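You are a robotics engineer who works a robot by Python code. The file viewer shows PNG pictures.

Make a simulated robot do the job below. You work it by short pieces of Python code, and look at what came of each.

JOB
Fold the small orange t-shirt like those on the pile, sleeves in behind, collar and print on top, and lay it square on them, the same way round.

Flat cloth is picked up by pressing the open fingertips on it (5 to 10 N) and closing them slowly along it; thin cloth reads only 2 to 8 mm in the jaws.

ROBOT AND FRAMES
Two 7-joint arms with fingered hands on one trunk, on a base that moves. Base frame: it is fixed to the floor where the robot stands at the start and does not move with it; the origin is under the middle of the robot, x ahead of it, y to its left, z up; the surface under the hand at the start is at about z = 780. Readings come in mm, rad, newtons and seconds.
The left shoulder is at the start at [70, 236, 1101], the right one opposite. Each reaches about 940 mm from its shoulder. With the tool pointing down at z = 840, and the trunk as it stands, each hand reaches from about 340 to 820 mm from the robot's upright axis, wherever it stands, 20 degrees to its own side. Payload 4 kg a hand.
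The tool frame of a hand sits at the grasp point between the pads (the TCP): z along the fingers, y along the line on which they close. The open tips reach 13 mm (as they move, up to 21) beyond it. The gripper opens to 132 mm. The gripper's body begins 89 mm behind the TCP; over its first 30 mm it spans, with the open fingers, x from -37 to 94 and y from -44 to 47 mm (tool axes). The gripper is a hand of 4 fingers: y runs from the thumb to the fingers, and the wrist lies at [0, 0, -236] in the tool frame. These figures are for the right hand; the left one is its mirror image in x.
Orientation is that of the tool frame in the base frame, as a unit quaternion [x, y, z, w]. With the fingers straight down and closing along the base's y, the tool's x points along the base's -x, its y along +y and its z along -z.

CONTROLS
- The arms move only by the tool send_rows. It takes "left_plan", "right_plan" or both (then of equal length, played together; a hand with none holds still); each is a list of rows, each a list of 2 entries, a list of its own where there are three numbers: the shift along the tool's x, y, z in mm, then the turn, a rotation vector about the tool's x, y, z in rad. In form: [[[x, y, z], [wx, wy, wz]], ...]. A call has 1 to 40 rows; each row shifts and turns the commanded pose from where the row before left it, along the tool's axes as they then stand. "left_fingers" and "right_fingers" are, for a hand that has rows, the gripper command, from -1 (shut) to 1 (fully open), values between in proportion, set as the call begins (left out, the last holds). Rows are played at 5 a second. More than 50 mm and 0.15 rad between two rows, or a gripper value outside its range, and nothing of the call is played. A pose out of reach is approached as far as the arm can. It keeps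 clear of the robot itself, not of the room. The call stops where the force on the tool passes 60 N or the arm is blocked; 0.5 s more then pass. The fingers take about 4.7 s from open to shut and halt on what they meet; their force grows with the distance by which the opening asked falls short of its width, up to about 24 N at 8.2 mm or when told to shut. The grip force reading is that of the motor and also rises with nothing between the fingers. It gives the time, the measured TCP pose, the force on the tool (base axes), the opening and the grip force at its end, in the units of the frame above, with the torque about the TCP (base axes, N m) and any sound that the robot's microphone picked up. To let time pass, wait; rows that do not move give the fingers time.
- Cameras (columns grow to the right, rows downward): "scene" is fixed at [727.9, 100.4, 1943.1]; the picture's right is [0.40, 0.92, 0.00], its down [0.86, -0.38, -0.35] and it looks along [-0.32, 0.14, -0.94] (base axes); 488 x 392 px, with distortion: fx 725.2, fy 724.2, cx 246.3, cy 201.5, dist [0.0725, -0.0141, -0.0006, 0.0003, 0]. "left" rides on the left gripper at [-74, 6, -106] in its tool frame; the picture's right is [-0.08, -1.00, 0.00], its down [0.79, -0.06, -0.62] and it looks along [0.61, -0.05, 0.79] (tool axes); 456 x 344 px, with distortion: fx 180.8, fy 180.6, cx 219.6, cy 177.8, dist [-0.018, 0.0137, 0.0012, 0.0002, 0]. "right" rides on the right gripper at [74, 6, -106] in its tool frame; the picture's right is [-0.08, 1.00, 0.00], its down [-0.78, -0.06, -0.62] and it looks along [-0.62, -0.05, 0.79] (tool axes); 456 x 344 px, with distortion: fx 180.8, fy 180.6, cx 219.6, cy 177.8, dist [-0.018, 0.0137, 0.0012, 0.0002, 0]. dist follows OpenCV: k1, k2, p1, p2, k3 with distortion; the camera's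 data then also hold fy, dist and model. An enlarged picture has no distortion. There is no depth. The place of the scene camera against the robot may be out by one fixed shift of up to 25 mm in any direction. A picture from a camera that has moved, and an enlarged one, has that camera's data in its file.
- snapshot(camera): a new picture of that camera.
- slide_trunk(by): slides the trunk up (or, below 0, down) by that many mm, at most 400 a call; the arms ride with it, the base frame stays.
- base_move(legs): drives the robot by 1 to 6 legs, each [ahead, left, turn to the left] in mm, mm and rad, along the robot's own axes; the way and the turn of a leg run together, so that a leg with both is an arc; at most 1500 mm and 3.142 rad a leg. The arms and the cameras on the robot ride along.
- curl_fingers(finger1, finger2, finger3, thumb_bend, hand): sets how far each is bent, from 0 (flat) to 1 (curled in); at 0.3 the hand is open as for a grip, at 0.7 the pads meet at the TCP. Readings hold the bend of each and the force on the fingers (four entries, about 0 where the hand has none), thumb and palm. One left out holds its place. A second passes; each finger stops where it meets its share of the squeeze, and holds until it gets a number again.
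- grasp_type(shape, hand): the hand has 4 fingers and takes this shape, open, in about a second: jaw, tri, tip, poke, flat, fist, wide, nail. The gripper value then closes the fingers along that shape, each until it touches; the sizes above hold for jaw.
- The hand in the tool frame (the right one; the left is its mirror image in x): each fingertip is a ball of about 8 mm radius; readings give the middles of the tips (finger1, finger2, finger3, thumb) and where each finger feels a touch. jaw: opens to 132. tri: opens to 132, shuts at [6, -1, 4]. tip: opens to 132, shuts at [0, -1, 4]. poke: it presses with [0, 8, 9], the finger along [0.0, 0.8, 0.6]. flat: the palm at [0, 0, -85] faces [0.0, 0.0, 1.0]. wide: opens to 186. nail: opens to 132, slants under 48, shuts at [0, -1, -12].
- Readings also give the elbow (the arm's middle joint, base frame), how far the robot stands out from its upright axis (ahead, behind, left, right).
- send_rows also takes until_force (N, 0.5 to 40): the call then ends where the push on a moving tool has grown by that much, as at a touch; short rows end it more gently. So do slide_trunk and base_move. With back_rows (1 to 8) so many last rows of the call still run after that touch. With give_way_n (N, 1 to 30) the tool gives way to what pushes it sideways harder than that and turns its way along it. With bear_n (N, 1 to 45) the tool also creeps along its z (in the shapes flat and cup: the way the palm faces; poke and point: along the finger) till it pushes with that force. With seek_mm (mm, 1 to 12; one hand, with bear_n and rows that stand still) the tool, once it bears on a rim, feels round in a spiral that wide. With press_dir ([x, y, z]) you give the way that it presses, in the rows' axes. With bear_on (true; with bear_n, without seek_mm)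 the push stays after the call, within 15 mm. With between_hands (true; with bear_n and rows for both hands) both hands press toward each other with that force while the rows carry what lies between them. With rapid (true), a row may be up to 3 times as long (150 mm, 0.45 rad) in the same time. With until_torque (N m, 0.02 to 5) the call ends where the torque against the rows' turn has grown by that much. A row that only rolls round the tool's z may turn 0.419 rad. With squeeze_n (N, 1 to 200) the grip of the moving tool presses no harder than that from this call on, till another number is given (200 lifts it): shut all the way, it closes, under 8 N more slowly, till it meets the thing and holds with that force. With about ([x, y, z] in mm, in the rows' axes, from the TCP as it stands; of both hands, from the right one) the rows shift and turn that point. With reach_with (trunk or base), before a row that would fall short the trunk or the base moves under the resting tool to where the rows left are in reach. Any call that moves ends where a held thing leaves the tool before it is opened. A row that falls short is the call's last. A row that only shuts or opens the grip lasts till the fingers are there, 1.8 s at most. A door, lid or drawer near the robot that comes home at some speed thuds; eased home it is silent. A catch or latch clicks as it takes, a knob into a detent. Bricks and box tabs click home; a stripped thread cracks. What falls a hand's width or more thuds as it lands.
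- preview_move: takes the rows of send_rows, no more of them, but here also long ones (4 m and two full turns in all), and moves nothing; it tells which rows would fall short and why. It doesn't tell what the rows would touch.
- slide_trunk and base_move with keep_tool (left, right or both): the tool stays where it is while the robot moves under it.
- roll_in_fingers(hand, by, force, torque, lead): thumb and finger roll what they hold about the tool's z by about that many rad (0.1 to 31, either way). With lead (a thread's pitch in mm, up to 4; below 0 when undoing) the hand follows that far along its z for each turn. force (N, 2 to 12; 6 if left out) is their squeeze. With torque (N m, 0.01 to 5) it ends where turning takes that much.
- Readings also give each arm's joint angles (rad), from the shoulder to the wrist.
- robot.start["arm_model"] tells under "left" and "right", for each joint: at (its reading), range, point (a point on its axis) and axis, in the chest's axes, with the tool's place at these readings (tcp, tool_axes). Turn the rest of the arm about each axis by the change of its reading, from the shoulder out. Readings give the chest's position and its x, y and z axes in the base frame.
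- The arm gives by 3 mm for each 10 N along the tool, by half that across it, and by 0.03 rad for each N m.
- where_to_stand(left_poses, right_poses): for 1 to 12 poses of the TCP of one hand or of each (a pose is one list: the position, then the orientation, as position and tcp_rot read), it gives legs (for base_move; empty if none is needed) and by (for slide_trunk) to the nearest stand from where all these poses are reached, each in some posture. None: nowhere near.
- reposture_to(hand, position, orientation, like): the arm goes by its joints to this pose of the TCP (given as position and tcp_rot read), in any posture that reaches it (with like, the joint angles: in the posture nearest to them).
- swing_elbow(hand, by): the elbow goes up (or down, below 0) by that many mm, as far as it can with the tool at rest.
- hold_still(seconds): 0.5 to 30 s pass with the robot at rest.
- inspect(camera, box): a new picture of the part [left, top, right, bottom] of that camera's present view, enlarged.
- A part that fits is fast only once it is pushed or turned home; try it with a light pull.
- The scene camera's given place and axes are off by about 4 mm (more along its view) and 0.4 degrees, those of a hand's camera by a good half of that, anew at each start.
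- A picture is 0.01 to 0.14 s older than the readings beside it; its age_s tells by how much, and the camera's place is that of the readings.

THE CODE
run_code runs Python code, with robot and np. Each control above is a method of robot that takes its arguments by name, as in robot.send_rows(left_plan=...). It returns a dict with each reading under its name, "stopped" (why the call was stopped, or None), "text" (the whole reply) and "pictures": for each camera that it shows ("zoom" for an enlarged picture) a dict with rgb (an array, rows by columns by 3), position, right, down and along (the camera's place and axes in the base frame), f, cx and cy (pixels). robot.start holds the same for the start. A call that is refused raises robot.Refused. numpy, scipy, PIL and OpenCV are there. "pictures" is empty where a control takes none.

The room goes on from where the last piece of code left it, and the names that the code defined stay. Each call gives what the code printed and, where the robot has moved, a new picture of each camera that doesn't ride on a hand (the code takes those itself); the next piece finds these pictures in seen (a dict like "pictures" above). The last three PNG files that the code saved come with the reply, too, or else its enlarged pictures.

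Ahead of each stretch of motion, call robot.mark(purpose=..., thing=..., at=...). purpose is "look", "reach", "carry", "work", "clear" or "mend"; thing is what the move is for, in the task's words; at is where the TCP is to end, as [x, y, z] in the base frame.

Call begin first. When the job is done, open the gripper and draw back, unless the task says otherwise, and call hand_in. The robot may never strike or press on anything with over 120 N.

Request:
begin()

```text
The code runs in /workdir/runs/start0.
clock: 0.0
left_position: [343.4, 442.5, 1042.9]
left_tcp_rot: [-0.003, 1.0, -0.001, 0.001]
left_wrist_force: [0.0, 0.0, 0.0]
left_moment: [0.0, 0.0, 0.0]
left_width: 131.8
left_gripper_force: 0.1
left_shape: jaw
left_bend: [0.3, 0.3, 0.3, 0.3]
left_finger forces: [0.1, 0.0, 0.1, 0.1, 0.0, 0.0]
left_fingertips: [[-23.4, 73.5, 5.4], [0.0, 73.5, 5.5], [23.2, 73.4, 4.9], [-0.1, -75.7, 3.8]]
left_joint angles: [0.243, 2.416, -0.016, 2.112, -1.297, 0.833, -2.585]
left_elbow: [38.0, 466.1, 1359.9]
right_position: [559.7, 19.6, 1031.9]
right_tcp_rot: [0.003, 1.0, 0.0, 0.0]
right_wrist_force: [0.0, 0.0, 0.0]
right_moment: [0.0, 0.0, 0.0]
right_width: 131.8
right_gripper_force: 0.0
right_shape: jaw
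right_bend: [0.3, 0.3, 0.3, 0.3]
right_finger forces: [0.0, 0.0, 0.1, 0.0, 0.1, 0.1]
right_fingertips: [[22.1, 74.0, 5.5], [-0.3, 73.9, 4.8], [-23.4, 73.6, 4.9], [0.4, -75.2, 3.9]]
right_joint angles: [2.386, -0.086, -2.176, 1.239, -1.236, 0.974, 1.243]
right_elbow: [318.9, -180.0, 1339.0]
trunk travel left (down, up): [-580.0, 360.0]
robot x, y, heading: [-1.3, -1.9, -0.005]
stands out: [610.0, 290.0, 550.0, 300.0]
chest position: [2.9, 1.9, 1100.7]
chest axes: [[1.0, 0.0, -0.0027], [0.0, 1.0, -0.0018], [0.0027, 0.0018, 1.0]]
at 0 s; pictures: scene
```

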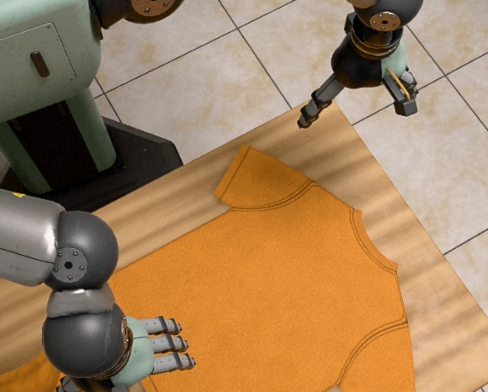

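```python
from PIL import Image
import cv2, json
def save(p,name,s=2):
    im=Image.fromarray(np.asarray(p['rgb']).astype(np.uint8))
    im=im.resize((im.width*s,im.height*s),Image.LANCZOS); im.save(name)
P0={}
for c in ['scene','left','right']:
    r=robot.snapshot(camera=c)
    P0[c]=r['pictures'][c]
    print(c,{k:v for k,v in P0[c].items() if k!='rgb'})
    save(P0[c],c+'0.png')
print(robot.start.keys())
print(robot.start['arm_model'])
```

```text
scene {'position': array([ 727.9,  100.4, 1943.1]), 'right': array([0.4009, 0.9161, 0.    ]), 'down': array([ 0.8573, -0.3752, -0.3525]), 'along': array([-0.3229,  0.1413, -0.9358]), 'f': 725.2, 'cx': 246.3, 'cy': 201.5, 'fy': 724.2, 'dist': array([ 0.0725, -0.0141, -0.0006,  0.0003,  0.    ]), 'model': 'radial', 'age_s': 0.106}
left {'position': array([ 417.1,  449.1, 1149. ]), 'right': array([ 0.0858, -0.9963,  0.0021]), 'down': array([-0.7861, -0.0665,  0.6145]), 'along': array([-0.6121, -0.0543, -0.7889]), 'f': 180.8, 'cx': 219.6, 'cy': 177.8, 'fy': 180.6, 'dist': array([-0.018 ,  0.0137,  0.0012,  0.0002,  0.    ]), 'model': 'radial', 'age_s': 0.112}
right {'position': array([ 485.4,   26.2, 1136.8]), 'right': array([8.380e-02, 9.965e-01, 3.000e-04]), 'down': array([ 0.7839, -0.0661,  0.6174]), 'along': array([ 0.6153, -0.0515, -0.7867]), 'f': 180.8, 'cx': 219.6, 'cy': 177.8, 'fy': 180.6, 'dist': array([-0.018 ,  0.0137,  0.0012,  0.0002,  0.    ]), 'model': 'radial', 'age_s': 0.134}
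dict_keys(['stopped', 'text', 'clock', 'left_position', 'left_tcp_rot', 'left_wrist_force', 'left_moment', 'left_width', 'left_gripper_force', 'left_shape', 'left_bend', 'left_finger forces', 'left_fingertips', 'left_joint angles', 'left_elbow', 'right_position', 'right_tcp_rot', 'right_wrist_force', 'right_moment', 'right_width', 'right_gripper_force', 'right_shape', 'right_bend', 'right_finger forces', 'right_fingertips', 'right_joint angles', 'right_elbow', 'trunk travel left (down, up)', 'robot x, y, heading', 'stands out', 'chest position', 'chest axes', 'pictures', 'arm_model'])
{'left': {'at': [0.2419, 2.41554, -0.01536, 2.11202, -1.29695, 0.832, -2.58483], 'range': [[-1.15192, 2.96706], [-0.40143, 2.56563], [-2.56563, 2.56563], [0.03491, 2.51327], [-1.46608, 1.46608], [-2.00713, 2.00713], [-3.00197, 3.00197]], 'point': [[67.1, 160.3, 0.7], [67.1, 233.6, 0.9], [48.2, 302.6, 76.6], [34.7, 464.1, 260.6], [305.2, 389.1, 234.8], [335.9, 438.6, 182.3], [336.3, 438.7, 127.3]], 'axis': [[0.0, -1.0, -0.0018], [0.9702, -0.0004, 0.2422], [0.1811, -0.6626, -0.7267], [0.1459, 0.7489, -0.6464], [-0.3457, -0.5736, -0.7426], [-0.8529, 0.522, -0.0062], [-0.0078, -0.001, 1.0]], 'slides': [False, False, False, False, False, False, False], 'tcp': [337.8, 438.9, -54.1], 'tool_axes': [[-0.9999, -0.0075, -0.0078], [-0.0075, 1.0, 0.0009], [0.0078, 0.001, -1.0]]}, 'right': {'at': [2.38517, -0.0857, -2.17625, 1.23918, -1.23534, 0.97477, 1.24302], 'range': [[-1.15192, 2.96706], [-0.40143, 2.56563], [-2.56563, 2.56563], [0.03491, 2.51327], [-1.46608, 1.46608], [-2.00713, 2.00713], [-3.00197, 3.00197]], 'point': [[67.1, -164.2, 0.2], [67.1, -237.4, 0.0], [138.1, -228.7, 75.8], [315.4, -182.4, 238.6], [491.3, 36.6, 214.6], [552.9, 15.4, 170.8], [553.2, 15.6, 115.8]], 'axis': [[0.0, -1.0, -0.0018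], [0.7291, 0.0012, -0.6844], [0.6819, 0.0843, 0.7266], [-0.6329, 0.5661, 0.5282], [0.5253, -0.1872, 0.8301], [0.3287, 0.9444, 0.0049], [0.0059, 0.0032, -1.0]], 'slides': [False, False, False, False, False, False, False], 'tcp': [554.2, 16.2, -65.5], 'tool_axes': [[-1.0, 0.0073, -0.0059], [0.0072, 1.0, 0.0032], [0.0059, 0.0032, -1.0]]}}
at 0 s; pictures: scene0.png, left0.png, right0.png
```

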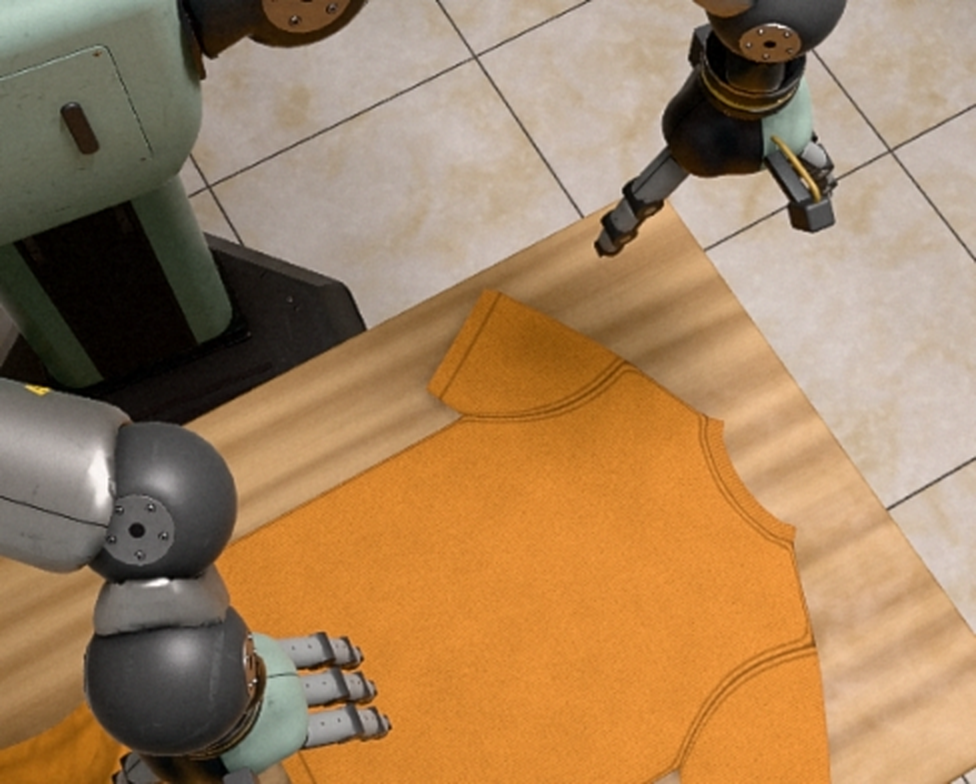

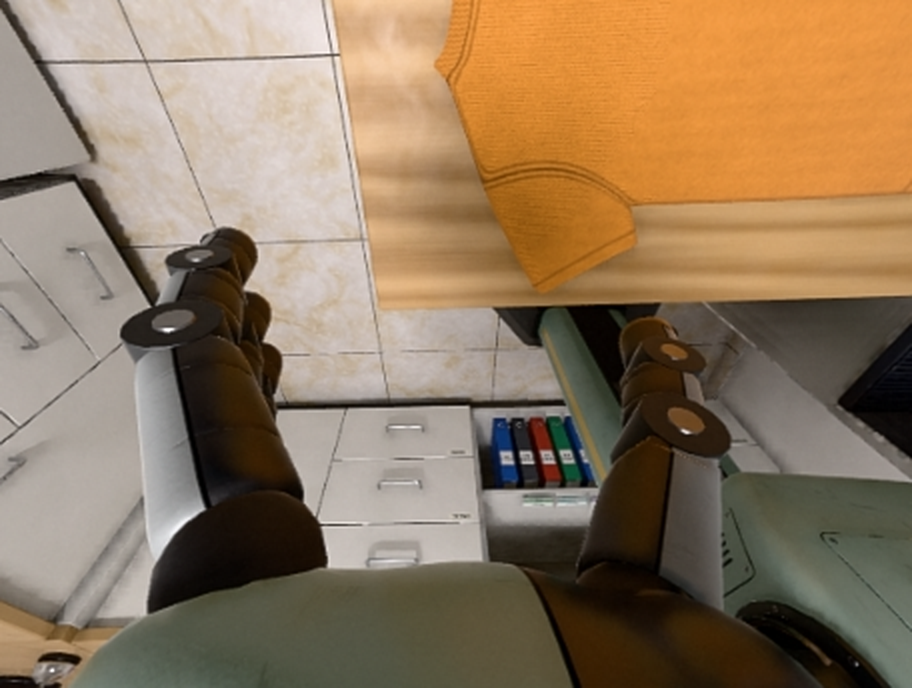

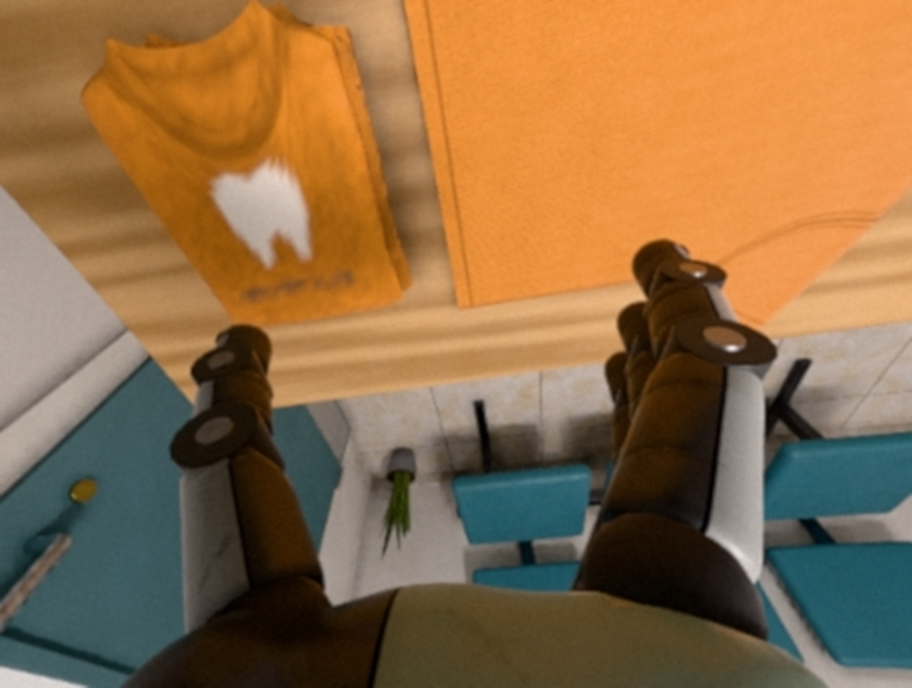

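```python
from scipy.spatial.transform import Rotation as Rot
def cam(p):
    R=np.array([p['right'],p['down'],p['along']],float)
    K=np.array([[p['f'],0,p['cx']],[0,p.get('fy',p['f']),p['cy']],[0,0,1.]])
    d=np.array(p.get('dist',np.zeros(5)) if p.get('dist',None) is not None else np.zeros(5),float)
    return np.array(p['position'],float),R,K,d
def ray(p,u,v):
    o,R,K,d=cam(p)
    n=cv2.undistortPoints(np.array([[[u,v]]],float),K,d).ravel()
    w=R.T@np.array([n[0],n[1],1]); return o,w/np.linalg.norm(w)
def px2w(p,u,v,z=780):
    o,w=ray(p,u,v); return o+w*(z-o[2])/w[2]
def w2px(p,X):
    o,R,K,d=cam(p)
    X=np.asarray(X,float); c=(X-o)@R.T
    x=c[...,0]/c[...,2]; y=c[...,1]/c[...,2]; r2=x*x+y*y
    k=1+d[0]*r2+d[1]*r2*r2+d[4]*r2**3
    xd=x*k+2*d[2]*x*y+d[3]*(r2+2*x*x); yd=y*k+d[2]*(r2+2*y*y)+2*d[3]*x*y
    u=K[0,0]*xd+K[0,2]; v=K[1,1]*yd+K[1,2]
    bad=(c[...,2]<=1)|(r2>4)
    return np.where(bad,-1,u),np.where(bad,-1,v)
def ortho(p,name=None,z=780,xr=(200,950),yr=(-450,650),s=1.0,grid=50):
    # up = +x, left = +y
    xs=np.arange(xr[1],xr[0],-1/s); ys=np.arange(yr[1],yr[0],-1/s)
    X,Y=np.meshgrid(xs,ys,indexing='ij')
    u,v=w2px(p,np.stack([X,Y,np.full_like(X,z)],-1))
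    im=cv2.remap(np.asarray(p['rgb']).astype(np.uint8),u.astype(np.float32),v.astype(np.float32),cv2.INTER_CUBIC)
    if grid:
        ov=im.copy()
        for x in range(int(np.ceil(xr[0]/grid))*grid,int(xr[1])+1,grid):
            r=int(round((xr[1]-x)*s)); cv2.line(ov,(0,r),(im.shape[1],r),(0,80,255),1)
        for y in range(int(np.ceil(yr[0]/grid))*grid,int(yr[1])+1,grid):
            c=int(round((yr[1]-y)*s)); cv2.line(ov,(c,0),(c,im.shape[0]),(0,80,255),1)
        im=cv2.addWeighted(ov,0.3,im,0.7,0)
        for x in range(int(np.ceil(xr[0]/grid))*grid,int(xr[1])+1,grid):
            cv2.putText(im,str(x),(2,int((xr[1]-x)*s)-2),0,0.4,(0,255,255),1)
        for y in range(int(np.ceil(yr[0]/grid))*grid,int(yr[1])+1,grid):
            cv2.putText(im,str(y),(int((yr[1]-y)*s)+1,12),0,0.4,(0,255,255),1)
    if name: Image.fromarray(im).save(name)
    return im
for c in P0: ortho(P0[c],'o_'+c+'.png')
```

```text
at 0 s; pictures: o_scene.png, o_left.png, o_right.png
```

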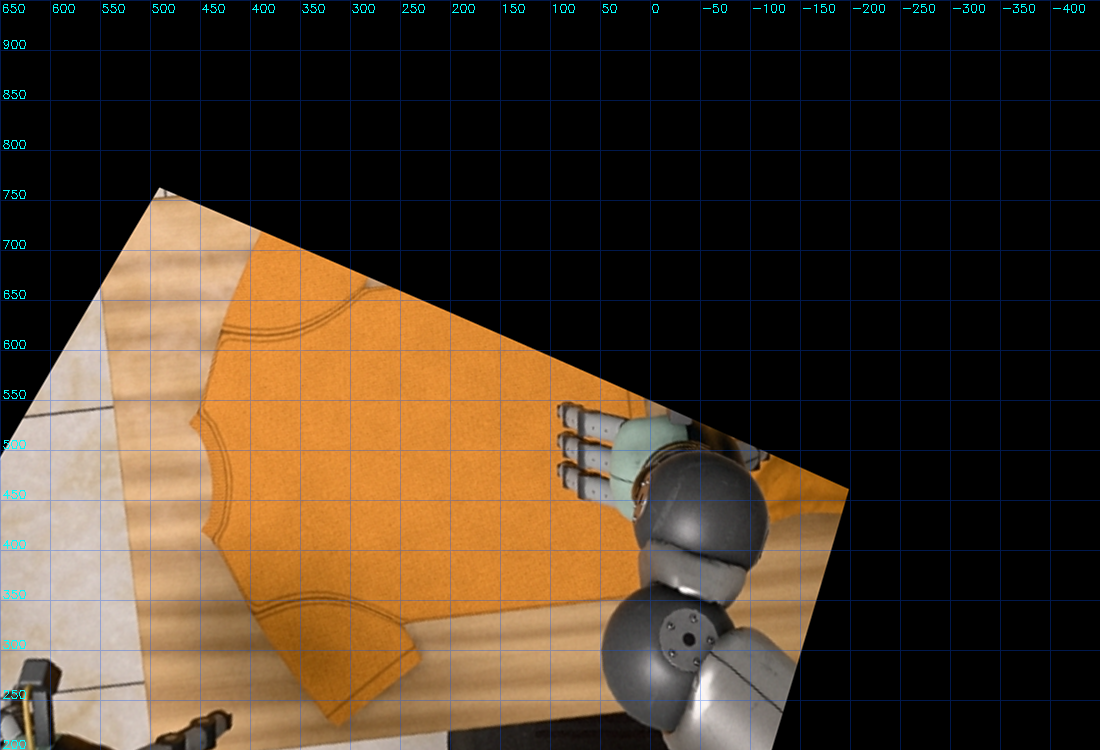

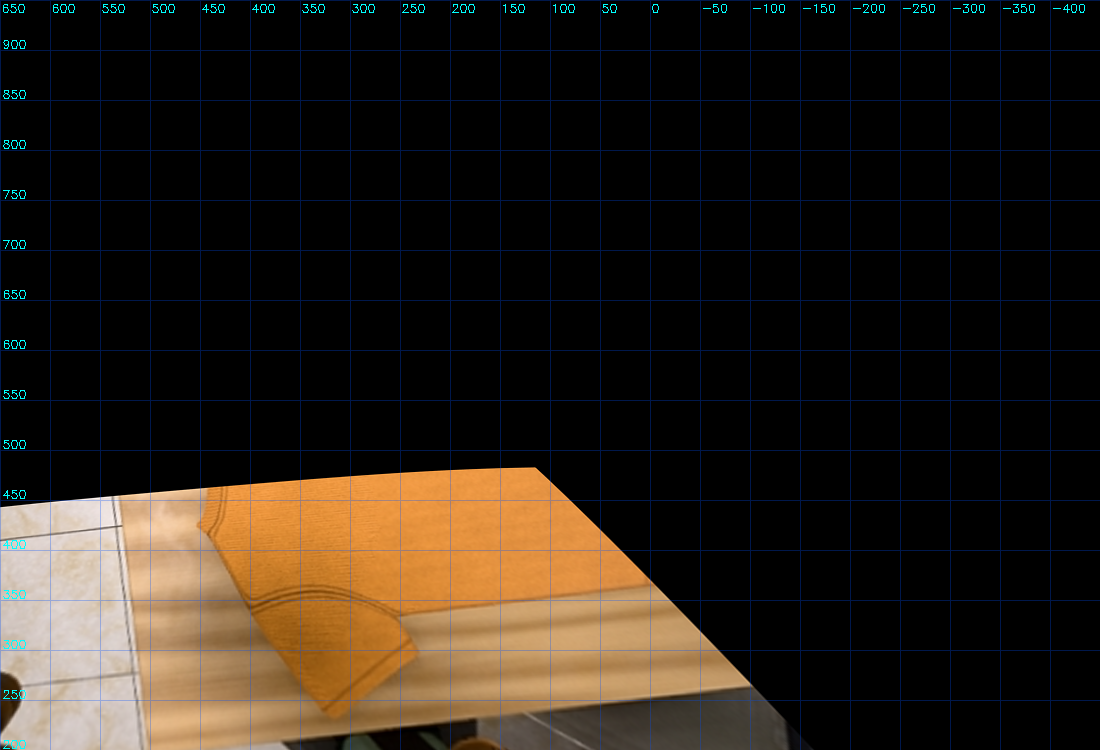

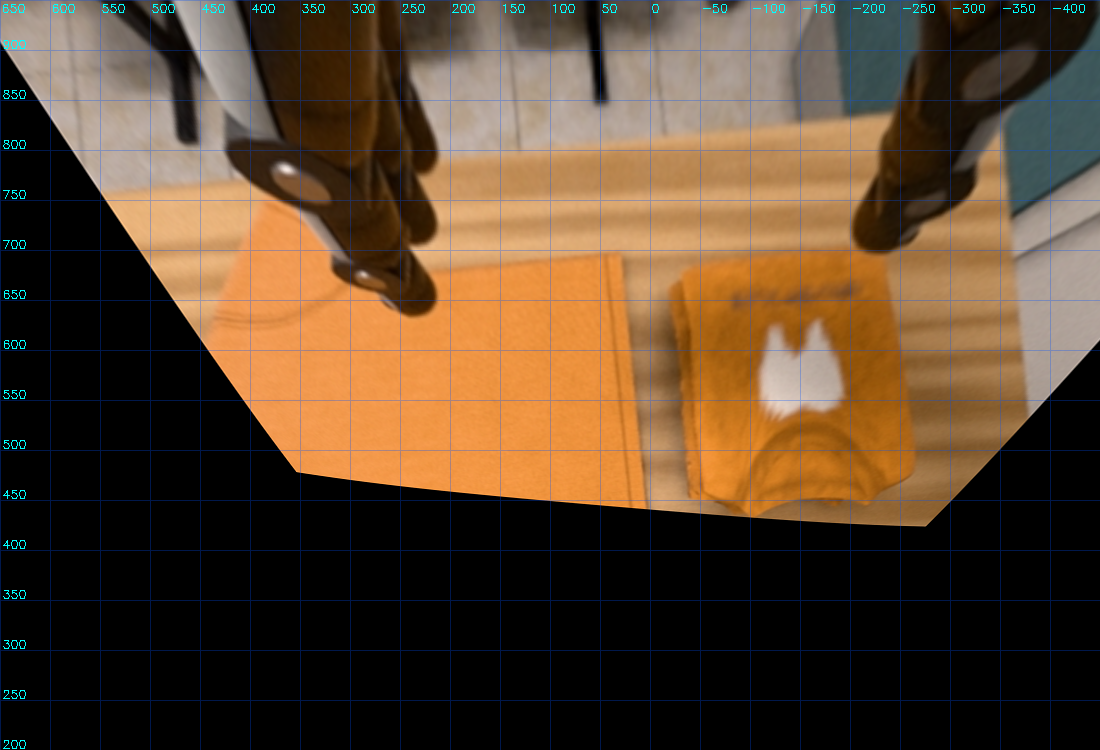

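```python
r=robot.inspect(camera='right',box=[30,0,250,166]); Z1=r['pictures']['zoom']; print(Z1['rgb'].shape,{k:v for k,v in Z1.items() if k!='rgb'}); save(Z1,'z1.png',2)
r=robot.inspect(camera='scene',box=[0,300,115,392]); Z2=r['pictures']['zoom']; save(Z2,'z2.png',2)
ortho(Z1,'oz1.png',z=800,xr=(380,760),yr=(-320,60),s=2.5)
```

```text
(347, 456, 3) {'position': array([ 485.4,   26.2, 1136.8]), 'right': array([8.380e-02, 9.965e-01, 3.000e-04]), 'down': array([ 0.7839, -0.0661,  0.6174]), 'along': array([ 0.6153, -0.0515, -0.7867]), 'f': 373.3, 'cx': 392.9, 'cy': 370.6, 'age_s': 0.134}
at 0 s; pictures: z1.png, z2.png, oz1.png
```

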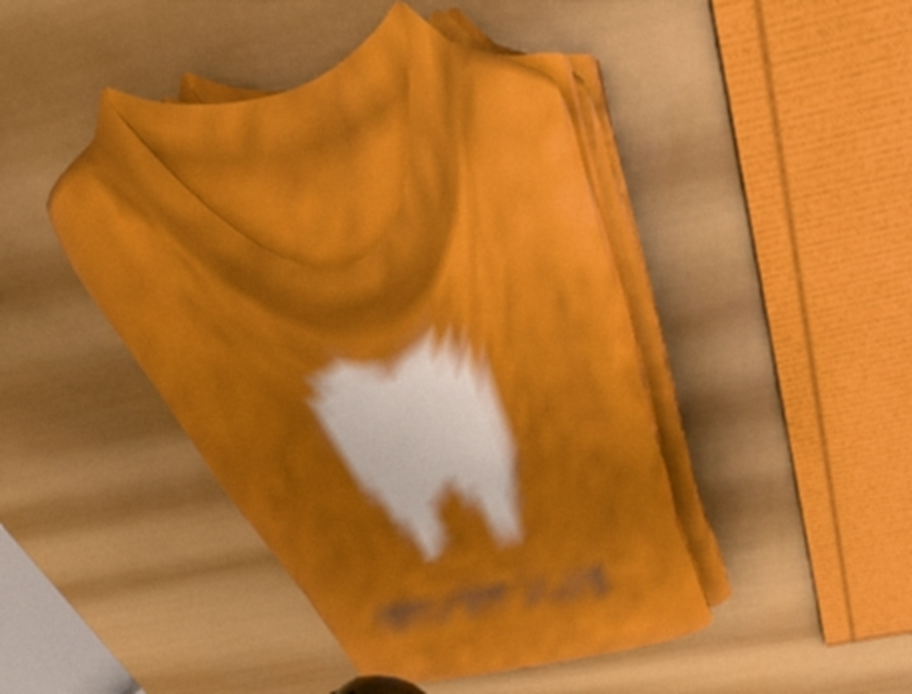

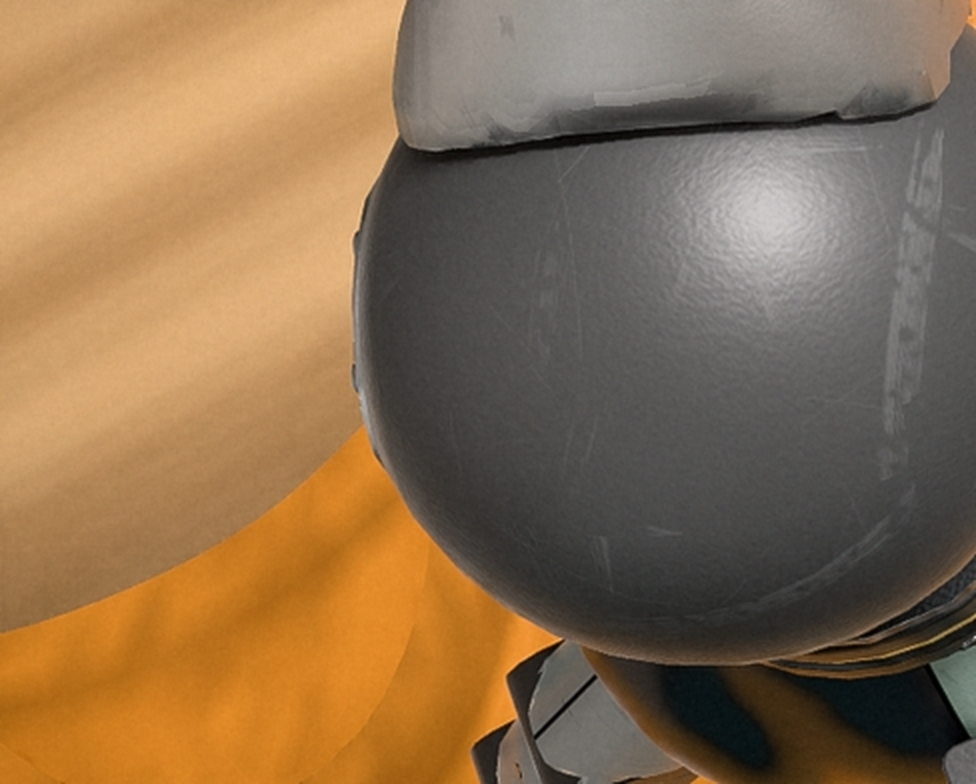

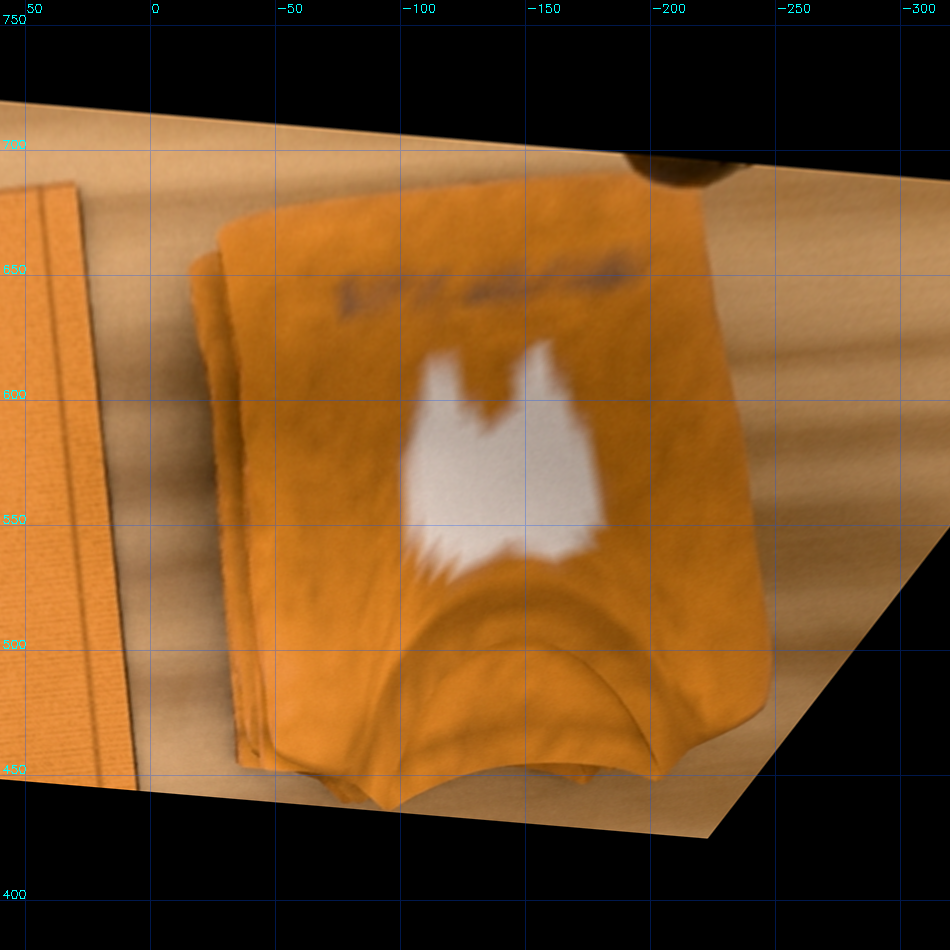

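```python
r=robot.inspect(camera='left',box=[200,0,350,160]); Z3=r['pictures']['zoom']; save(Z3,'z3.png',2)
r=robot.inspect(camera='scene',box=[200,130,420,306]); Z4=r['pictures']['zoom']; save(Z4,'z4.png',2)
r=robot.inspect(camera='right',box=[200,0,456,190]); Z5=r['pictures']['zoom']; 
a=ortho(Z5,None,xr=(400,820),yr=(-20,500),s=2); Image.fromarray(a).save('oz5.png')
```

```text
at 0 s; pictures: z3.png, z4.png, oz5.png
```

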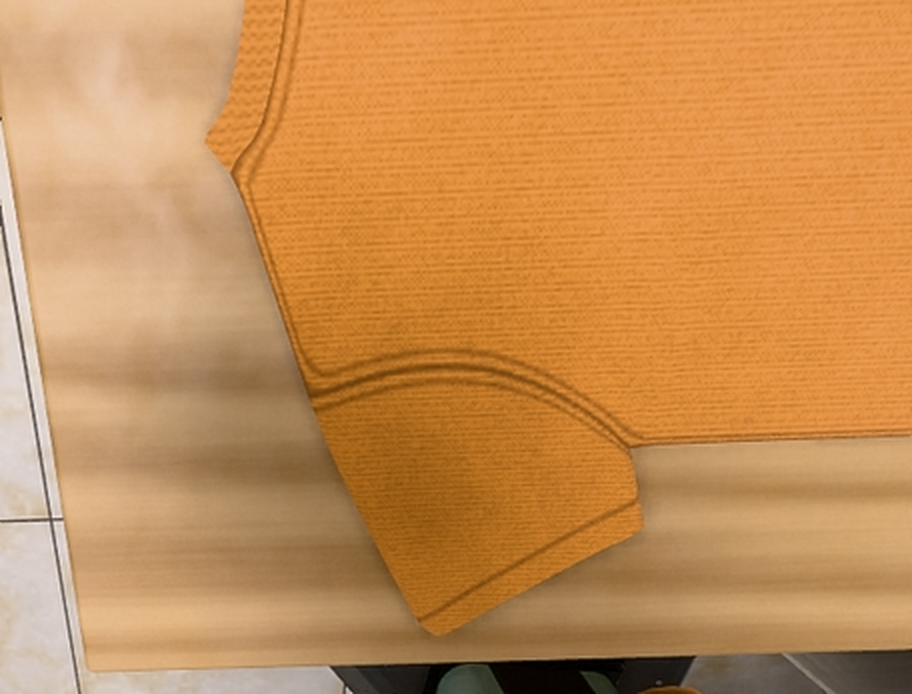

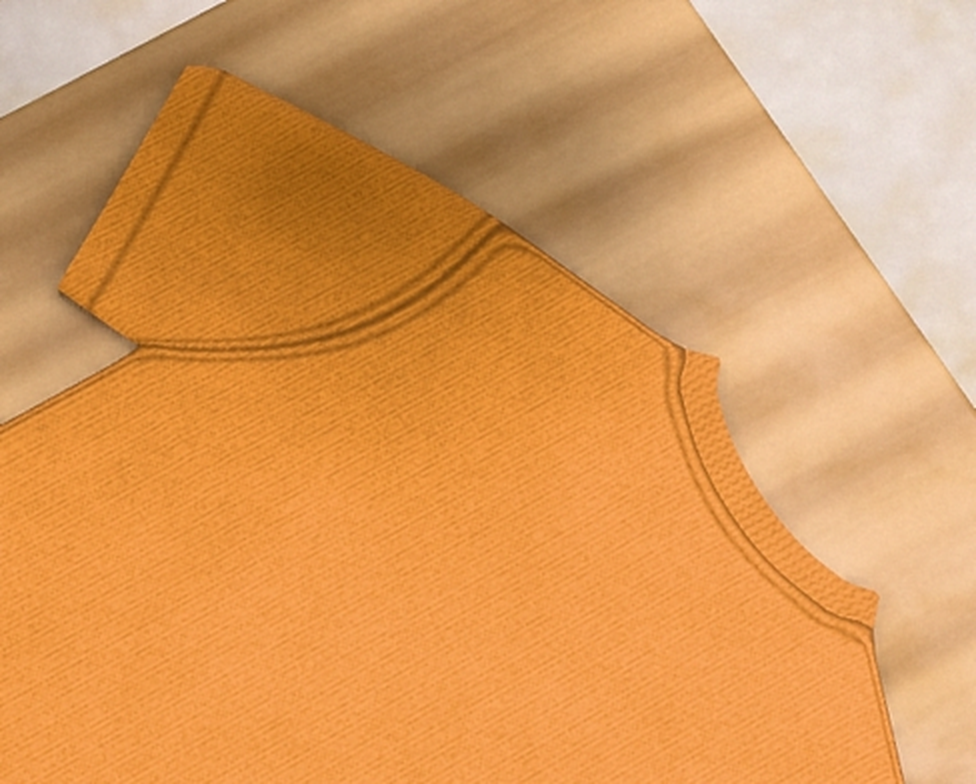

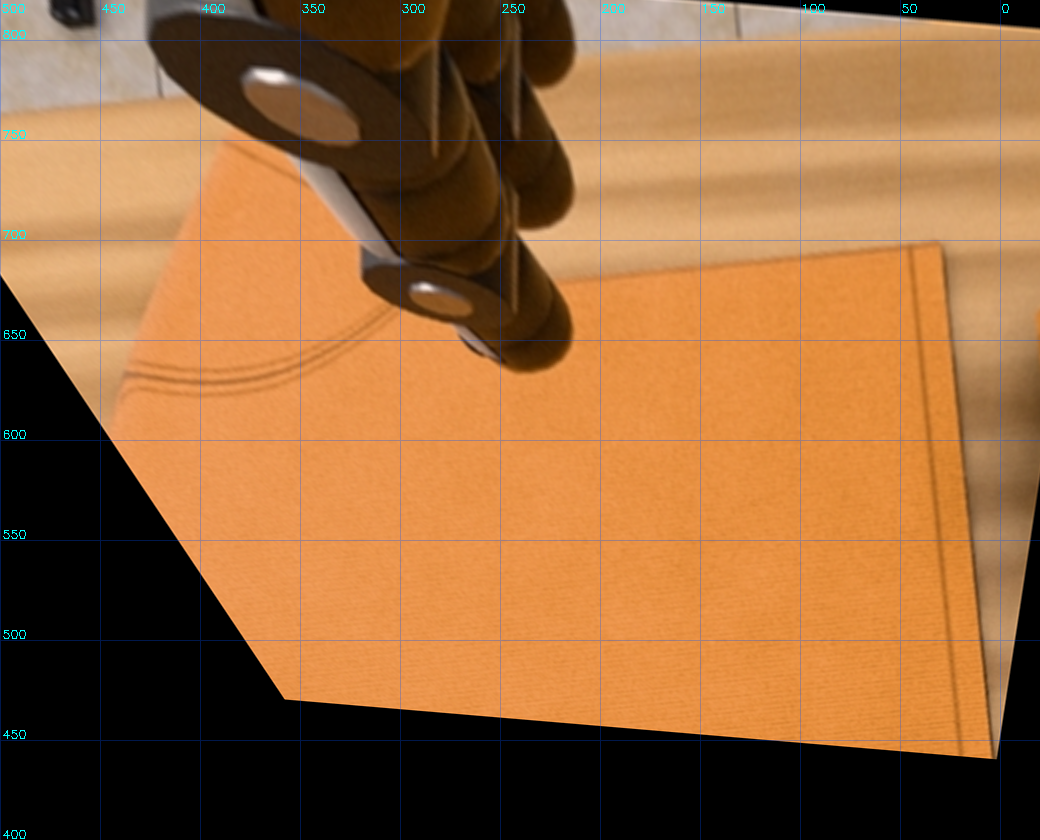

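```python
from scipy.spatial.transform import Slerp
H0=np.array([531.,11.]); TH=np.radians(6.5)
U=np.array([-np.sin(TH),np.cos(TH)]); W=np.array([np.cos(TH),np.sin(TH)])
def sw(u,w,z): 
    p=H0+u*U+w*W; return np.array([p[0],p[1],z])
def ws(p): 
    d=np.asarray(p)[:2]-H0; return np.array([d@U,d@W])
RD=Rot.from_quat([0,1,0,0])
def ori(yaw=0,tilt=0,tdir=None):
    # yaw (deg) about world z; tilt (deg): wrist leans toward the horizontal direction tdir
    R=Rot.from_euler('z',yaw,degrees=True)*RD
    if tilt:
        t=np.array([tdir[0],tdir[1],0.]); t/=np.linalg.norm(t)
        R=Rot.from_rotvec(np.cross([0,0,1],t)*np.radians(tilt))*R
    return R
S=dict(robot.start)
def upd(r):
    for k,v in r.items():
        if k not in('pictures',): S[k]=v
    return r
def pose(h): return np.array(S[h+'_position'],float),Rot.from_quat(S[h+'_tcp_rot'])
def rows_from(start,poses):
    p,R=start; out=[]
    for q,Q in poses:
        out.append([list(map(float,R.inv().apply(np.asarray(q)-p))),list(map(float,(R.inv()*Q).as_rotvec()))]); p,R=np.asarray(q,float),Q
    return out
def gv(o): return float(np.clip(2*o/132-1,-1,1))
def show(r,hands=('left','right')):
    print('t',r.get('clock'),'stopped',r.get('stopped'))
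    for h in hands:
        print(h,'pos',r[h+'_position'],'uw',ws(r[h+'_position']).round(1),'F',r[h+'_wrist_force'],'w',r[h+'_width'],'g',r[h+'_gripper_force'],'ff',r[h+'_finger forces'])
        print('   tips',r[h+'_fingertips'],'q',r[h+'_joint angles'],'elb',r[h+'_elbow'])
for nm,p,(u,v) in [('L sleeve top',Z3,(219,317)),('L sleeve low',Z3,(321,264)),('L armpit',Z3,(316,222)),('L shoulder',Z3,(156,200)),('L collar',Z3,(103,69)),('L side',Z3,(455,218)),
                   ('S sleeve top',Z4,(94,33)),('S sleeve low',Z4,(29,146)),('S armpit',Z4,(69,173)),('S shoulder',Z4,(252,112)),('S collar n',Z4,(360,179)),('S collar f',Z4,(440,298)),('S side',Z4,(0,212))]:
    q=px2w(p,u,v,782); print(nm,q.round(1),ws(q).round(1))
for q in [(698,29),(441,2),(751,388),(632,438),(679,215)]: print(q,ws(q).round(1))
Y=6.5
for nm,l,r_ in [('near',[(335,-237,800,0),(335,-97,930,0),(335,41,805,15)],[(35,-154,800,0),(35,-40,805,25)]),('far',[(335,237,800,0),(335,-41,805,-30)],[(35,154,800,0),(35,40,805,-30)])]:
    lp=[(sw(u,w,z),ori(Y,t,W)) for u,w,z,t in l]; rp=[(sw(u,w,z),ori(Y,t,W)) for u,w,z,t in r_]
    print(nm,robot.preview_move(left_plan=rows_from(pose('left'),lp))['text'])
    print(nm,robot.preview_move(right_plan=rows_from(pose('right'),rp))['text'])
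```

```text
L sleeve top [232.7 315.2 782. ] [ 336.  -261.9]
L sleeve low [297.1 231.8 782. ] [ 245.9 -207.4]
L armpit [334.2 252.7 782. ] [ 262.4 -168.1]
L shoulder [340.1 399.9 782. ] [ 408.  -145.7]
L collar [424.7 452.9 782. ] [451.1 -55.6]
L side [348.2 129.4 782. ] [ 138.3 -168.2]
S sleeve top [226.7 311.9 782. ] [ 333.5 -268.3]
S sleeve low [294.6 227.7 782. ] [ 242.1 -210.4]
S armpit [327.3 247.3 782. ] [ 257.8 -175.6]
S shoulder [337.9 397.5 782. ] [ 405.8 -148.1]
S collar n [421.1 449.3 782. ] [447.9 -59.6]
S collar f [529.2 461.3 782. ] [447.6  49.2]
S side [335.3 186.8 782. ] [ 196.8 -174.5]
(698, 29) [ -1. 168.]
(441, 2) [  1.2 -90.4]
(751, 388) [349.7 261.3]
(632, 438) [412.8 148.7]
(679, 215) [185.9 170.1]
near left hand would fall short: row 1, 2 (row 1: joint 4, 5 at its end (1 is at the shoulder); short by 140.0 mm and 0.052 rad; another posture of the arm reaches the last pose; with reach_with the robot looks for a place from which the rows are in reach)
left fingertips at the last pose, as now bent (base frame): [[545.0, 424.0, 796.0], [523.0, 421.0, 801.0], [501.0, 419.0, 807.0], [541.0, 272.0, 802.0]]
near every row is in reach
right fingertips at the last pose, as now bent (base frame): [[455.0, 111.0, 811.0], [476.0, 114.0, 801.0], [497.0, 116.0, 791.0], [493.0, -34.0, 802.0]]
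far left hand would fall short: row 1, 2 (row 1: joint 1, 2 at its end (1 is at the shoulder); short by 94.0 mm and 0.035 rad; another posture of the arm reaches the last pose; with reach_with the robot looks for a place from which the rows are in reach)
left fingertips at the last pose, as now bent (base frame): [[465.0, 415.0, 813.0], [446.0, 412.0, 802.0], [426.0, 410.0, 790.0], [462.0, 263.0, 803.0]]
far right hand would fall short: row 1 (row 1: the arm would meet the robot's body; short by 35.0 mm and 0.017 rad; another posture of the arm reaches the last pose; with reach_with the robot looks for a place from which the rows are in reach)
right fingertips at the last pose, as now bent (base frame): [[540.0, 121.0, 790.0], [560.0, 123.0, 801.0], [580.0, 126.0, 813.0], [576.0, -25.0, 802.0]]
at 0 s; pictures: scene
```

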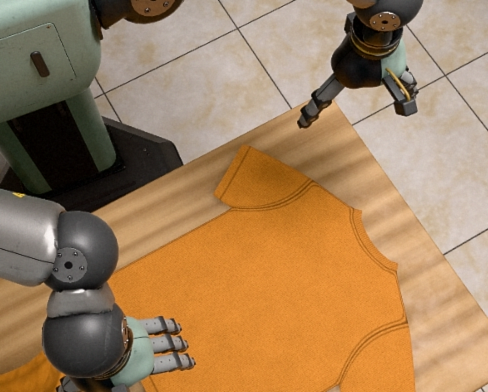

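```python
from scipy.optimize import least_squares
AM=robot.start['arm_model']
def rv(a,t):
    a=np.asarray(a,float);a=a/np.linalg.norm(a);K=np.array([[0,-a[2],a[1]],[a[2],0,-a[0]],[-a[1],a[0],0]])
    return np.eye(3)+np.sin(t)*K+(1-np.cos(t))*K@K
def fk(h,q,full=False):
    m=AM[h]; R=np.eye(3); t=np.zeros(3); pts=[]; axs=[]
    for i in range(7):
        p=np.array(m['point'][i]); pts.append(R@p+t); axs.append(R@np.array(m['axis'][i]))
        Ri=rv(m['axis'][i],q[i]-m['at'][i]); t=R@(p-Ri@p)+t; R=R@Ri
    P=R@np.array(m['tcp'])+t; Q=R@np.array(m['tool_axes']).T
    return (P,Q,np.array(pts),np.array(axs)) if full else (P,Q)
def ik(h,p,R,q0,it=60,center=0.0):
    lo,hi=np.array(AM[h]['range']).T; q=np.clip(np.array(q0,float),lo,hi); Rm=R.as_matrix()
    for k in range(it):
        P,Q,pts,axs=fk(h,q,True)
        e=np.r_[(p-P)/300,Rot.from_matrix(Rm@Q.T).as_rotvec()]
        J=np.vstack([np.cross(axs,P-pts).T/300,axs.T])
        if np.linalg.norm(e)<1e-3 and (center==0 or k>it//2): break
        Ji=J.T@np.linalg.inv(J@J.T+1e-3*np.eye(6))
        n=np.linalg.norm(e); dq=Ji@(e*min(1,0.4/max(n,1e-9)))
        if center:
            x=(q-(lo+hi)/2)/((hi-lo)/2); dq+=(np.eye(7)-Ji@J)@(-center*x**7)
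        q=np.clip(q+dq,lo,hi)
    P,Q=fk(h,q); return q,np.linalg.norm(p-P),np.linalg.norm(Rot.from_matrix(Rm@Q.T).as_rotvec())
def tochest(p,R,base):
    bx,by,bt,bz=base; Rb=Rot.from_euler('z',bt)
    return Rb.inv().apply(np.asarray(p)-np.array([bx+4,by+3,1100.7+bz])),Rb.inv()*R
rng=np.random.default_rng(0)
def sols(h,p,R,base,n=14):
    pc,Rc=tochest(p,R,base); lo,hi=np.array(AM[h]['range']).T; out=[]
    for i in range(n):
        q0=rng.uniform(lo*0.8+hi*0.2,lo*.2+hi*.8) if i else AM[h]['at']
        q,e,a=ik(h,pc,Rc,q0,50,0.3)
        if e<2 and a<0.01:
            mg=np.min(np.minimum(q-lo,hi-q)); out.append((round(mg,2),q.round(2),fk(h,q,True)[2][3].round()))
    out.sort(key=lambda x:-x[0]); return out
np.set_printoptions(suppress=True,linewidth=200)
for h in ('left','right'): print(h,fk(h,AM[h]['at'])[1].round(2))
for bz in (0,150,300):
  for nm,p in [('near sleeve',sw(335,-237,800)),('far sleeve',sw(335,237,800))]:
    s=sols('left',p,ori(Y),(0,0,0,bz)); print(bz,nm,len(s))
    for x in s[:1]+s[-1:]: print('   ',x)
```

```text
left [[-1.   -0.01  0.01]
 [-0.01  1.    0.  ]
 [-0.01  0.   -1.  ]]
right [[-1.    0.01  0.01]
 [ 0.01  1.    0.  ]
 [-0.01  0.   -1.  ]]
0 near sleeve 0
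0 far sleeve 6
    (np.float64(0.16), array([ 1.14,  0.17, -0.12,  0.63,  0.71, -1.84,  0.88]), array([ 392.,  288., -112.]))
    (np.float64(0.14), array([ 1.06,  0.17,  0.18,  0.79, -0.24, -1.87,  1.68]), array([ 381.,  299., -137.]))
150 near sleeve 11
    (np.float64(0.08), array([ 0.65,  1.35, -1.21,  2.44, -1.34, -0.52, -2.04]), array([140., 566., -75.]))
    (np.float64(0.01), array([-0.51,  0.59, -0.23,  2.44,  1.12, -2.  ,  1.12]), array([ -47.,  423., -269.]))
150 far sleeve 6
    (np.float64(0.33), array([ 1.06,  0.2 ,  0.08,  0.36, -0.19, -1.44,  1.65]), array([ 380.,  305., -136.]))
    (np.float64(0.31), array([ 1.07,  0.2 ,  0.08,  0.35, -0.22, -1.43,  1.68]), array([ 381.,  307., -133.]))
300 near sleeve 10
    (np.float64(0.48), array([ 0.72,  1.17, -1.71,  2.03, -0.78, -0.64, -2.43]), array([ 172.,  542., -123.]))
    (np.float64(0.0), array([ 1.3 , -0.4 ,  2.46,  2.03,  0.71, -0.62, -1.35]), array([ 376.,  117., -110.]))
300 far sleeve 0
at 0 s; pictures: none, as the robot has not moved
```

```python
import re
def emu(p,R,d):
    # pose as seen if the robot had first moved by d=(dx,dy,dth,dz)
    Rb=Rot.from_euler('z',d[2]); b=np.array([S['robot x, y, heading'][0],S['robot x, y, heading'][1],0])
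    return Rb.inv().apply(np.asarray(p)-b-np.array([d[0],d[1],d[3]]))+b,Rb.inv()*R
def pv(lp=None,rp=None,d=(0,0,0,0)):
    kw={}
    if lp: kw['left_plan']=rows_from(pose('left'),[emu(p,R,d) for p,R in lp])
    if rp: kw['right_plan']=rows_from(pose('right'),[emu(p,R,d) for p,R in rp])
    t=robot.preview_move(**kw)['text']
    return ' | '.join(l for l in t.split('\n') if 'fingertips' not in l)
Ls=[(335,-237,860,0),(335,-237,800,0),(335,-97,930,10),(335,41,805,20),(335,41,870,10),(335,237,860,0),(335,237,800,0),(335,97,930,-15),(335,-41,805,-30)]
Rs=[(35,-154,860,0),(35,-154,800,0),(35,-97,855,10),(35,-40,805,25),(35,-40,870,10),(35,154,860,0),(35,154,800,0),(35,97,855,-15),(35,40,805,-30)]
lp=[(sw(u,w,z),ori(Y,t,W)) for u,w,z,t in Ls]; rp=[(sw(u,w,z),ori(Y,t,W)) for u,w,z,t in Rs]
for d in [(0,0,0,180),(0,100,0,180),(0,180,0,180),(-20,180,0,150),(0,180,0,220),(0,220,0,150),(0,220,0,200)]:
    print(d,pv(lp,rp,d),'\n')
```

```text
(0, 0, 0, 180) left hand would fall short: row 1, 2, 4, 5, 6, 7, 8, 9 (row 1: joint 4, 5 at its end (1 is at the shoulder); short by 205.0 mm and 0.052 rad; another posture of the arm reaches the last pose; with reach_with the robot looks for a place from which the rows are in reach) | right hand would fall short: row 6, 7, 8 (row 6: joint 2, 3 at its end (1 is at the shoulder); short by 42.0 mm and 0.035 rad; another posture of the arm reaches the last pose; with reach_with the robot looks for a place from which the rows are in reach) 

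(0, 100, 0, 180) left hand would fall short: row 1, 2, 3, 4, 5, 6, 7, 8, 9 (row 1: joint 4, 5 at its end (1 is at the shoulder); short by 276.0 mm and 0.052 rad; another posture of the arm reaches the last pose; with reach_with the robot looks for a place from which the rows are in reach) | right hand would fall short: row 7 (row 7: joint 3 at its end (1 is at the shoulder); short by 20.0 mm and 0.0 rad; another posture of the arm reaches the last pose; with reach_with the robot looks for a place from which the rows are in reach) 

(0, 180, 0, 180) left hand would fall short: row 1, 2, 3, 4, 5, 6, 7, 8, 9 (row 1: joint 4, 5 at its end (1 is at the shoulder); short by 326.0 mm and 0.07 rad; another posture of the arm reaches the last pose; with reach_with the robot looks for a place from which the rows are in reach) 

(-20, 180, 0, 150) left hand would fall short: row 1, 2, 3, 4, 5, 6, 7, 8, 9 (row 1: joint 4, 5 at its end (1 is at the shoulder); short by 295.0 mm and 0.07 rad; another posture of the arm reaches the last pose; with reach_with the robot looks for a place from which the rows are in reach) 

(0, 180, 0, 220) left hand would fall short: row 1, 2, 3, 4, 5, 6, 7, 8, 9 (row 1: joint 4, 5 at its end (1 is at the shoulder); short by 350.0 mm and 0.07 rad; another posture of the arm reaches the last pose; with reach_with the robot looks for a place from which the rows are in reach) 

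(0, 220, 0, 150) left hand would fall short: row 1, 2, 3, 4, 5, 6, 7, 8, 9 (row 1: joint 4 at its end (1 is at the shoulder); short by 337.0 mm and 0.087 rad; another posture of the arm reaches the last pose; with reach_with the robot looks for a place from which the rows are in reach) 

(0, 220, 0, 200) left hand would fall short: row 1, 2, 3, 4, 5, 6, 7, 8, 9 (row 1: joint 4 at its end (1 is at the shoulder); short by 367.0 mm and 0.07 rad; another posture of the arm reaches the last pose; with reach_with the robot looks for a place from which the rows are in reach)
at 0 s; pictures: scene
```

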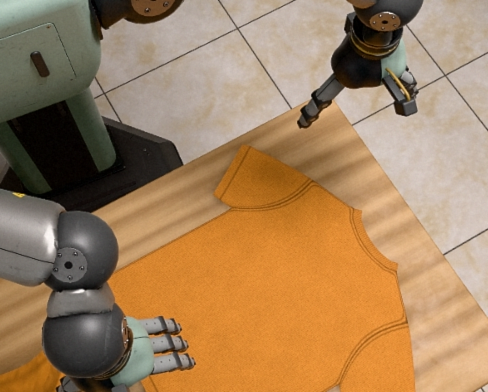

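```python
def swivel(h,q):
    P,Q,pts,axs=fk(h,q,True); s,e,w=pts[1],pts[3],pts[5]
    n=(w-s)/np.linalg.norm(w-s); dn=np.array([0,0,-1.]); a=dn-n*(dn@n); a/=np.linalg.norm(a); b=np.cross(n,a)*(1 if h=='left' else -1)
    return np.degrees(np.arctan2((e-s)@b,(e-s)@a))
def manifold(h,p,R,base,n=30):
    pc,Rc=tochest(p,R,base); lo,hi=np.array(AM[h]['range']).T; out=[]
    for i in range(n):
        q,e,a=ik(h,pc,Rc,rng.uniform(lo*0.9+hi*0.1,lo*.1+hi*.9),40,0.0)
        if e<2 and a<0.01: out.append((round(swivel(h,q)),round(float(np.min(np.minimum(q-lo,hi-q))),2),q.round(2)))
    out.sort(key=lambda x:x[0]); return out
print(swivel('left',AM['left']['at']),swivel('right',AM['right']['at']))
for base in [(-20,180,0,200),(-20,180,0.11,200)]:
  print(base)
  for k in (1,2,3,6,7,8):
    m=manifold('left',*lp[k],base); print('L',Ls[k],[(a,b) for a,b,c in m])
    if m and k in(1,6): print('      ',max(m,key=lambda x:x[1]))
  for k in (1,3,6,8):
    m=manifold('right',*rp[k],base); print('R',Rs[k],[(a,b) for a,b,c in m])
```

```text
130.76131645218868 156.94043668503465
(-20, 180, 0, 200)
L (335, -237, 800, 0) [(-36, 0.0), (-22, 0.15), (4, 0.18), (4, 0.18), (16, 0.17), (36, 0.1), (51, 0.0), (51, 0.0), (92, 0.0), (92, 0.0), (92, 0.0), (92, 0.0), (92, 0.0), (99, 0.11), (116, 0.26), (140, 0.0)]
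       (116, 0.26, array([ 1.42,  0.47, -2.2 ,  2.25, -1.07, -0.53, -1.34]))
L (335, -97, 930, 10) [(105, 0.0), (123, 0.33)]
L (335, 41, 805, 20) [(-161, 0.0), (-161, 0.01), (136, 0.0), (153, 0.13), (158, 0.0)]
L (335, 237, 800, 0) []
L (335, 97, 930, -15) [(-9, 0.08), (11, 0.11), (18, 0.08), (22, 0.04), (22, 0.04), (93, 0.0), (102, 0.1)]
L (335, -41, 805, -30) [(-27, 0.08), (-24, 0.14), (3, 0.32), (20, 0.49), (20, 0.49), (37, 0.26), (39, 0.06), (40, 0.0), (40, 0.0), (40, 0.0), (45, 0.02), (45, 0.0), (46, 0.09), (47, 0.13), (54, 0.39), (81, 0.32), (82, 0.32), (101, 0.4), (139, 0.06), (144, 0.0)]
R (35, -154, 800, 0) [(-28, 0.0), (-28, 0.0), (-28, 0.0), (-11, 0.1), (10, 0.1), (15, 0.09), (29, 0.01), (90, 0.0), (90, 0.0), (90, 0.0), (90, 0.0), (90, 0.0), (137, 0.1)]
R (35, -40, 805, 25) [(-159, 0.0), (-159, 0.0), (135, 0.0), (135, 0.0), (157, 0.0)]
R (35, 154, 800, 0) [(-131, 0.08), (-92, 0.15), (-77, 0.15), (-5, 0.24), (8, 0.29), (11, 0.3), (101, 0.15), (109, 0.13), (128, 0.08), (130, 0.08), (141, 0.04), (141, 0.04), (144, 0.03)]
R (35, 40, 805, -30) [(-31, 0.0), (-31, 0.0), (7, 0.48), (12, 0.55), (49, 0.62), (59, 0.58), (73, 0.59), (82, 0.61), (83, 0.61), (86, 0.63), (88, 0.63), (89, 0.64), (101, 0.7), (102, 0.71), (108, 0.63), (136, 0.11)]
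(-20, 180, 0.11, 200)
L (335, -237, 800, 0) [(-5, 0.15), (23, 0.12), (26, 0.1), (43, 0.02), (48, 0.0), (91, 0.0), (91, 0.0), (91, 0.0), (91, 0.0), (91, 0.0), (91, 0.0), (119, 0.32), (129, 0.18), (133, 0.12), (134, 0.11), (143, 0.0), (143, 0.0)]
       (119, 0.32, array([ 1.47,  0.34, -2.23,  2.19, -1.03, -0.46, -1.39]))
L (335, -97, 930, 10) [(106, 0.0), (116, 0.17), (149, 0.06)]
L (335, 41, 805, 20) [(-175, 0.0), (-170, 0.14), (-170, 0.14), (-167, 0.13), (-138, 0.0), (-27, 0.09), (-13, 0.04), (-7, 0.04), (-7, 0.04), (-3, 0.05), (-2, 0.03), (-2, 0.04), (-2, 0.03), (129, 0.0), (159, 0.08), (166, 0.07), (179, 0.06)]
L (335, 237, 800, 0) []
L (335, 97, 930, -15) [(-18, 0.0), (-18, 0.0), (5, 0.16), (7, 0.16), (12, 0.14), (91, 0.0), (92, 0.0), (92, 0.0), (92, 0.0), (95, 0.03), (131, 0.4), (144, 0.17), (145, 0.14), (154, 0.0)]
L (335, -41, 805, -30) [(-34, 0.0), (-18, 0.22), (-5, 0.34), (0, 0.36), (1, 0.37), (11, 0.49), (13, 0.52), (21, 0.54), (36, 0.18), (37, 0.06), (38, 0.0), (38, 0.0), (44, 0.0), (62, 0.36), (80, 0.34), (83, 0.35), (106, 0.47), (133, 0.16), (133, 0.16), (136, 0.12), (146, 0.0)]
R (35, -154, 800, 0) [(-25, 0.04), (-25, 0.04), (18, 0.09), (24, 0.06), (35, 0.0), (119, 0.42), (124, 0.31), (126, 0.27), (139, 0.03)]
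R (35, -40, 805, 25) [(-155, 0.0), (-155, 0.0), (-148, 0.01), (124, 0.0), (124, 0.0), (124, 0.0), (124, 0.0), (124, 0.0), (124, 0.0), (142, 0.27), (148, 0.13), (154, 0.0)]
R (35, 154, 800, 0) [(-175, 0.25), (-167, 0.24), (-166, 0.24), (-165, 0.23), (-163, 0.0), (-163, 0.0), (-163, 0.0), (-163, 0.0), (-163, 0.0), (-163, 0.0), (-163, 0.0), (-14, 0.29), (24, 0.45), (74, 0.32), (162, 0.07), (163, 0.0), (163, 0.0)]
R (35, 40, 805, -30) [(-31, 0.0), (-31, 0.0), (-29, 0.02), (-3, 0.37), (6, 0.49), (16, 0.62), (16, 0.62), (18, 0.64), (36, 0.7), (36, 0.71), (39, 0.67), (45, 0.63), (74, 0.59), (93, 0.66), (114, 0.5), (121, 0.36), (126, 0.26)]
at 0 s; pictures: none, as the robot has not moved
```

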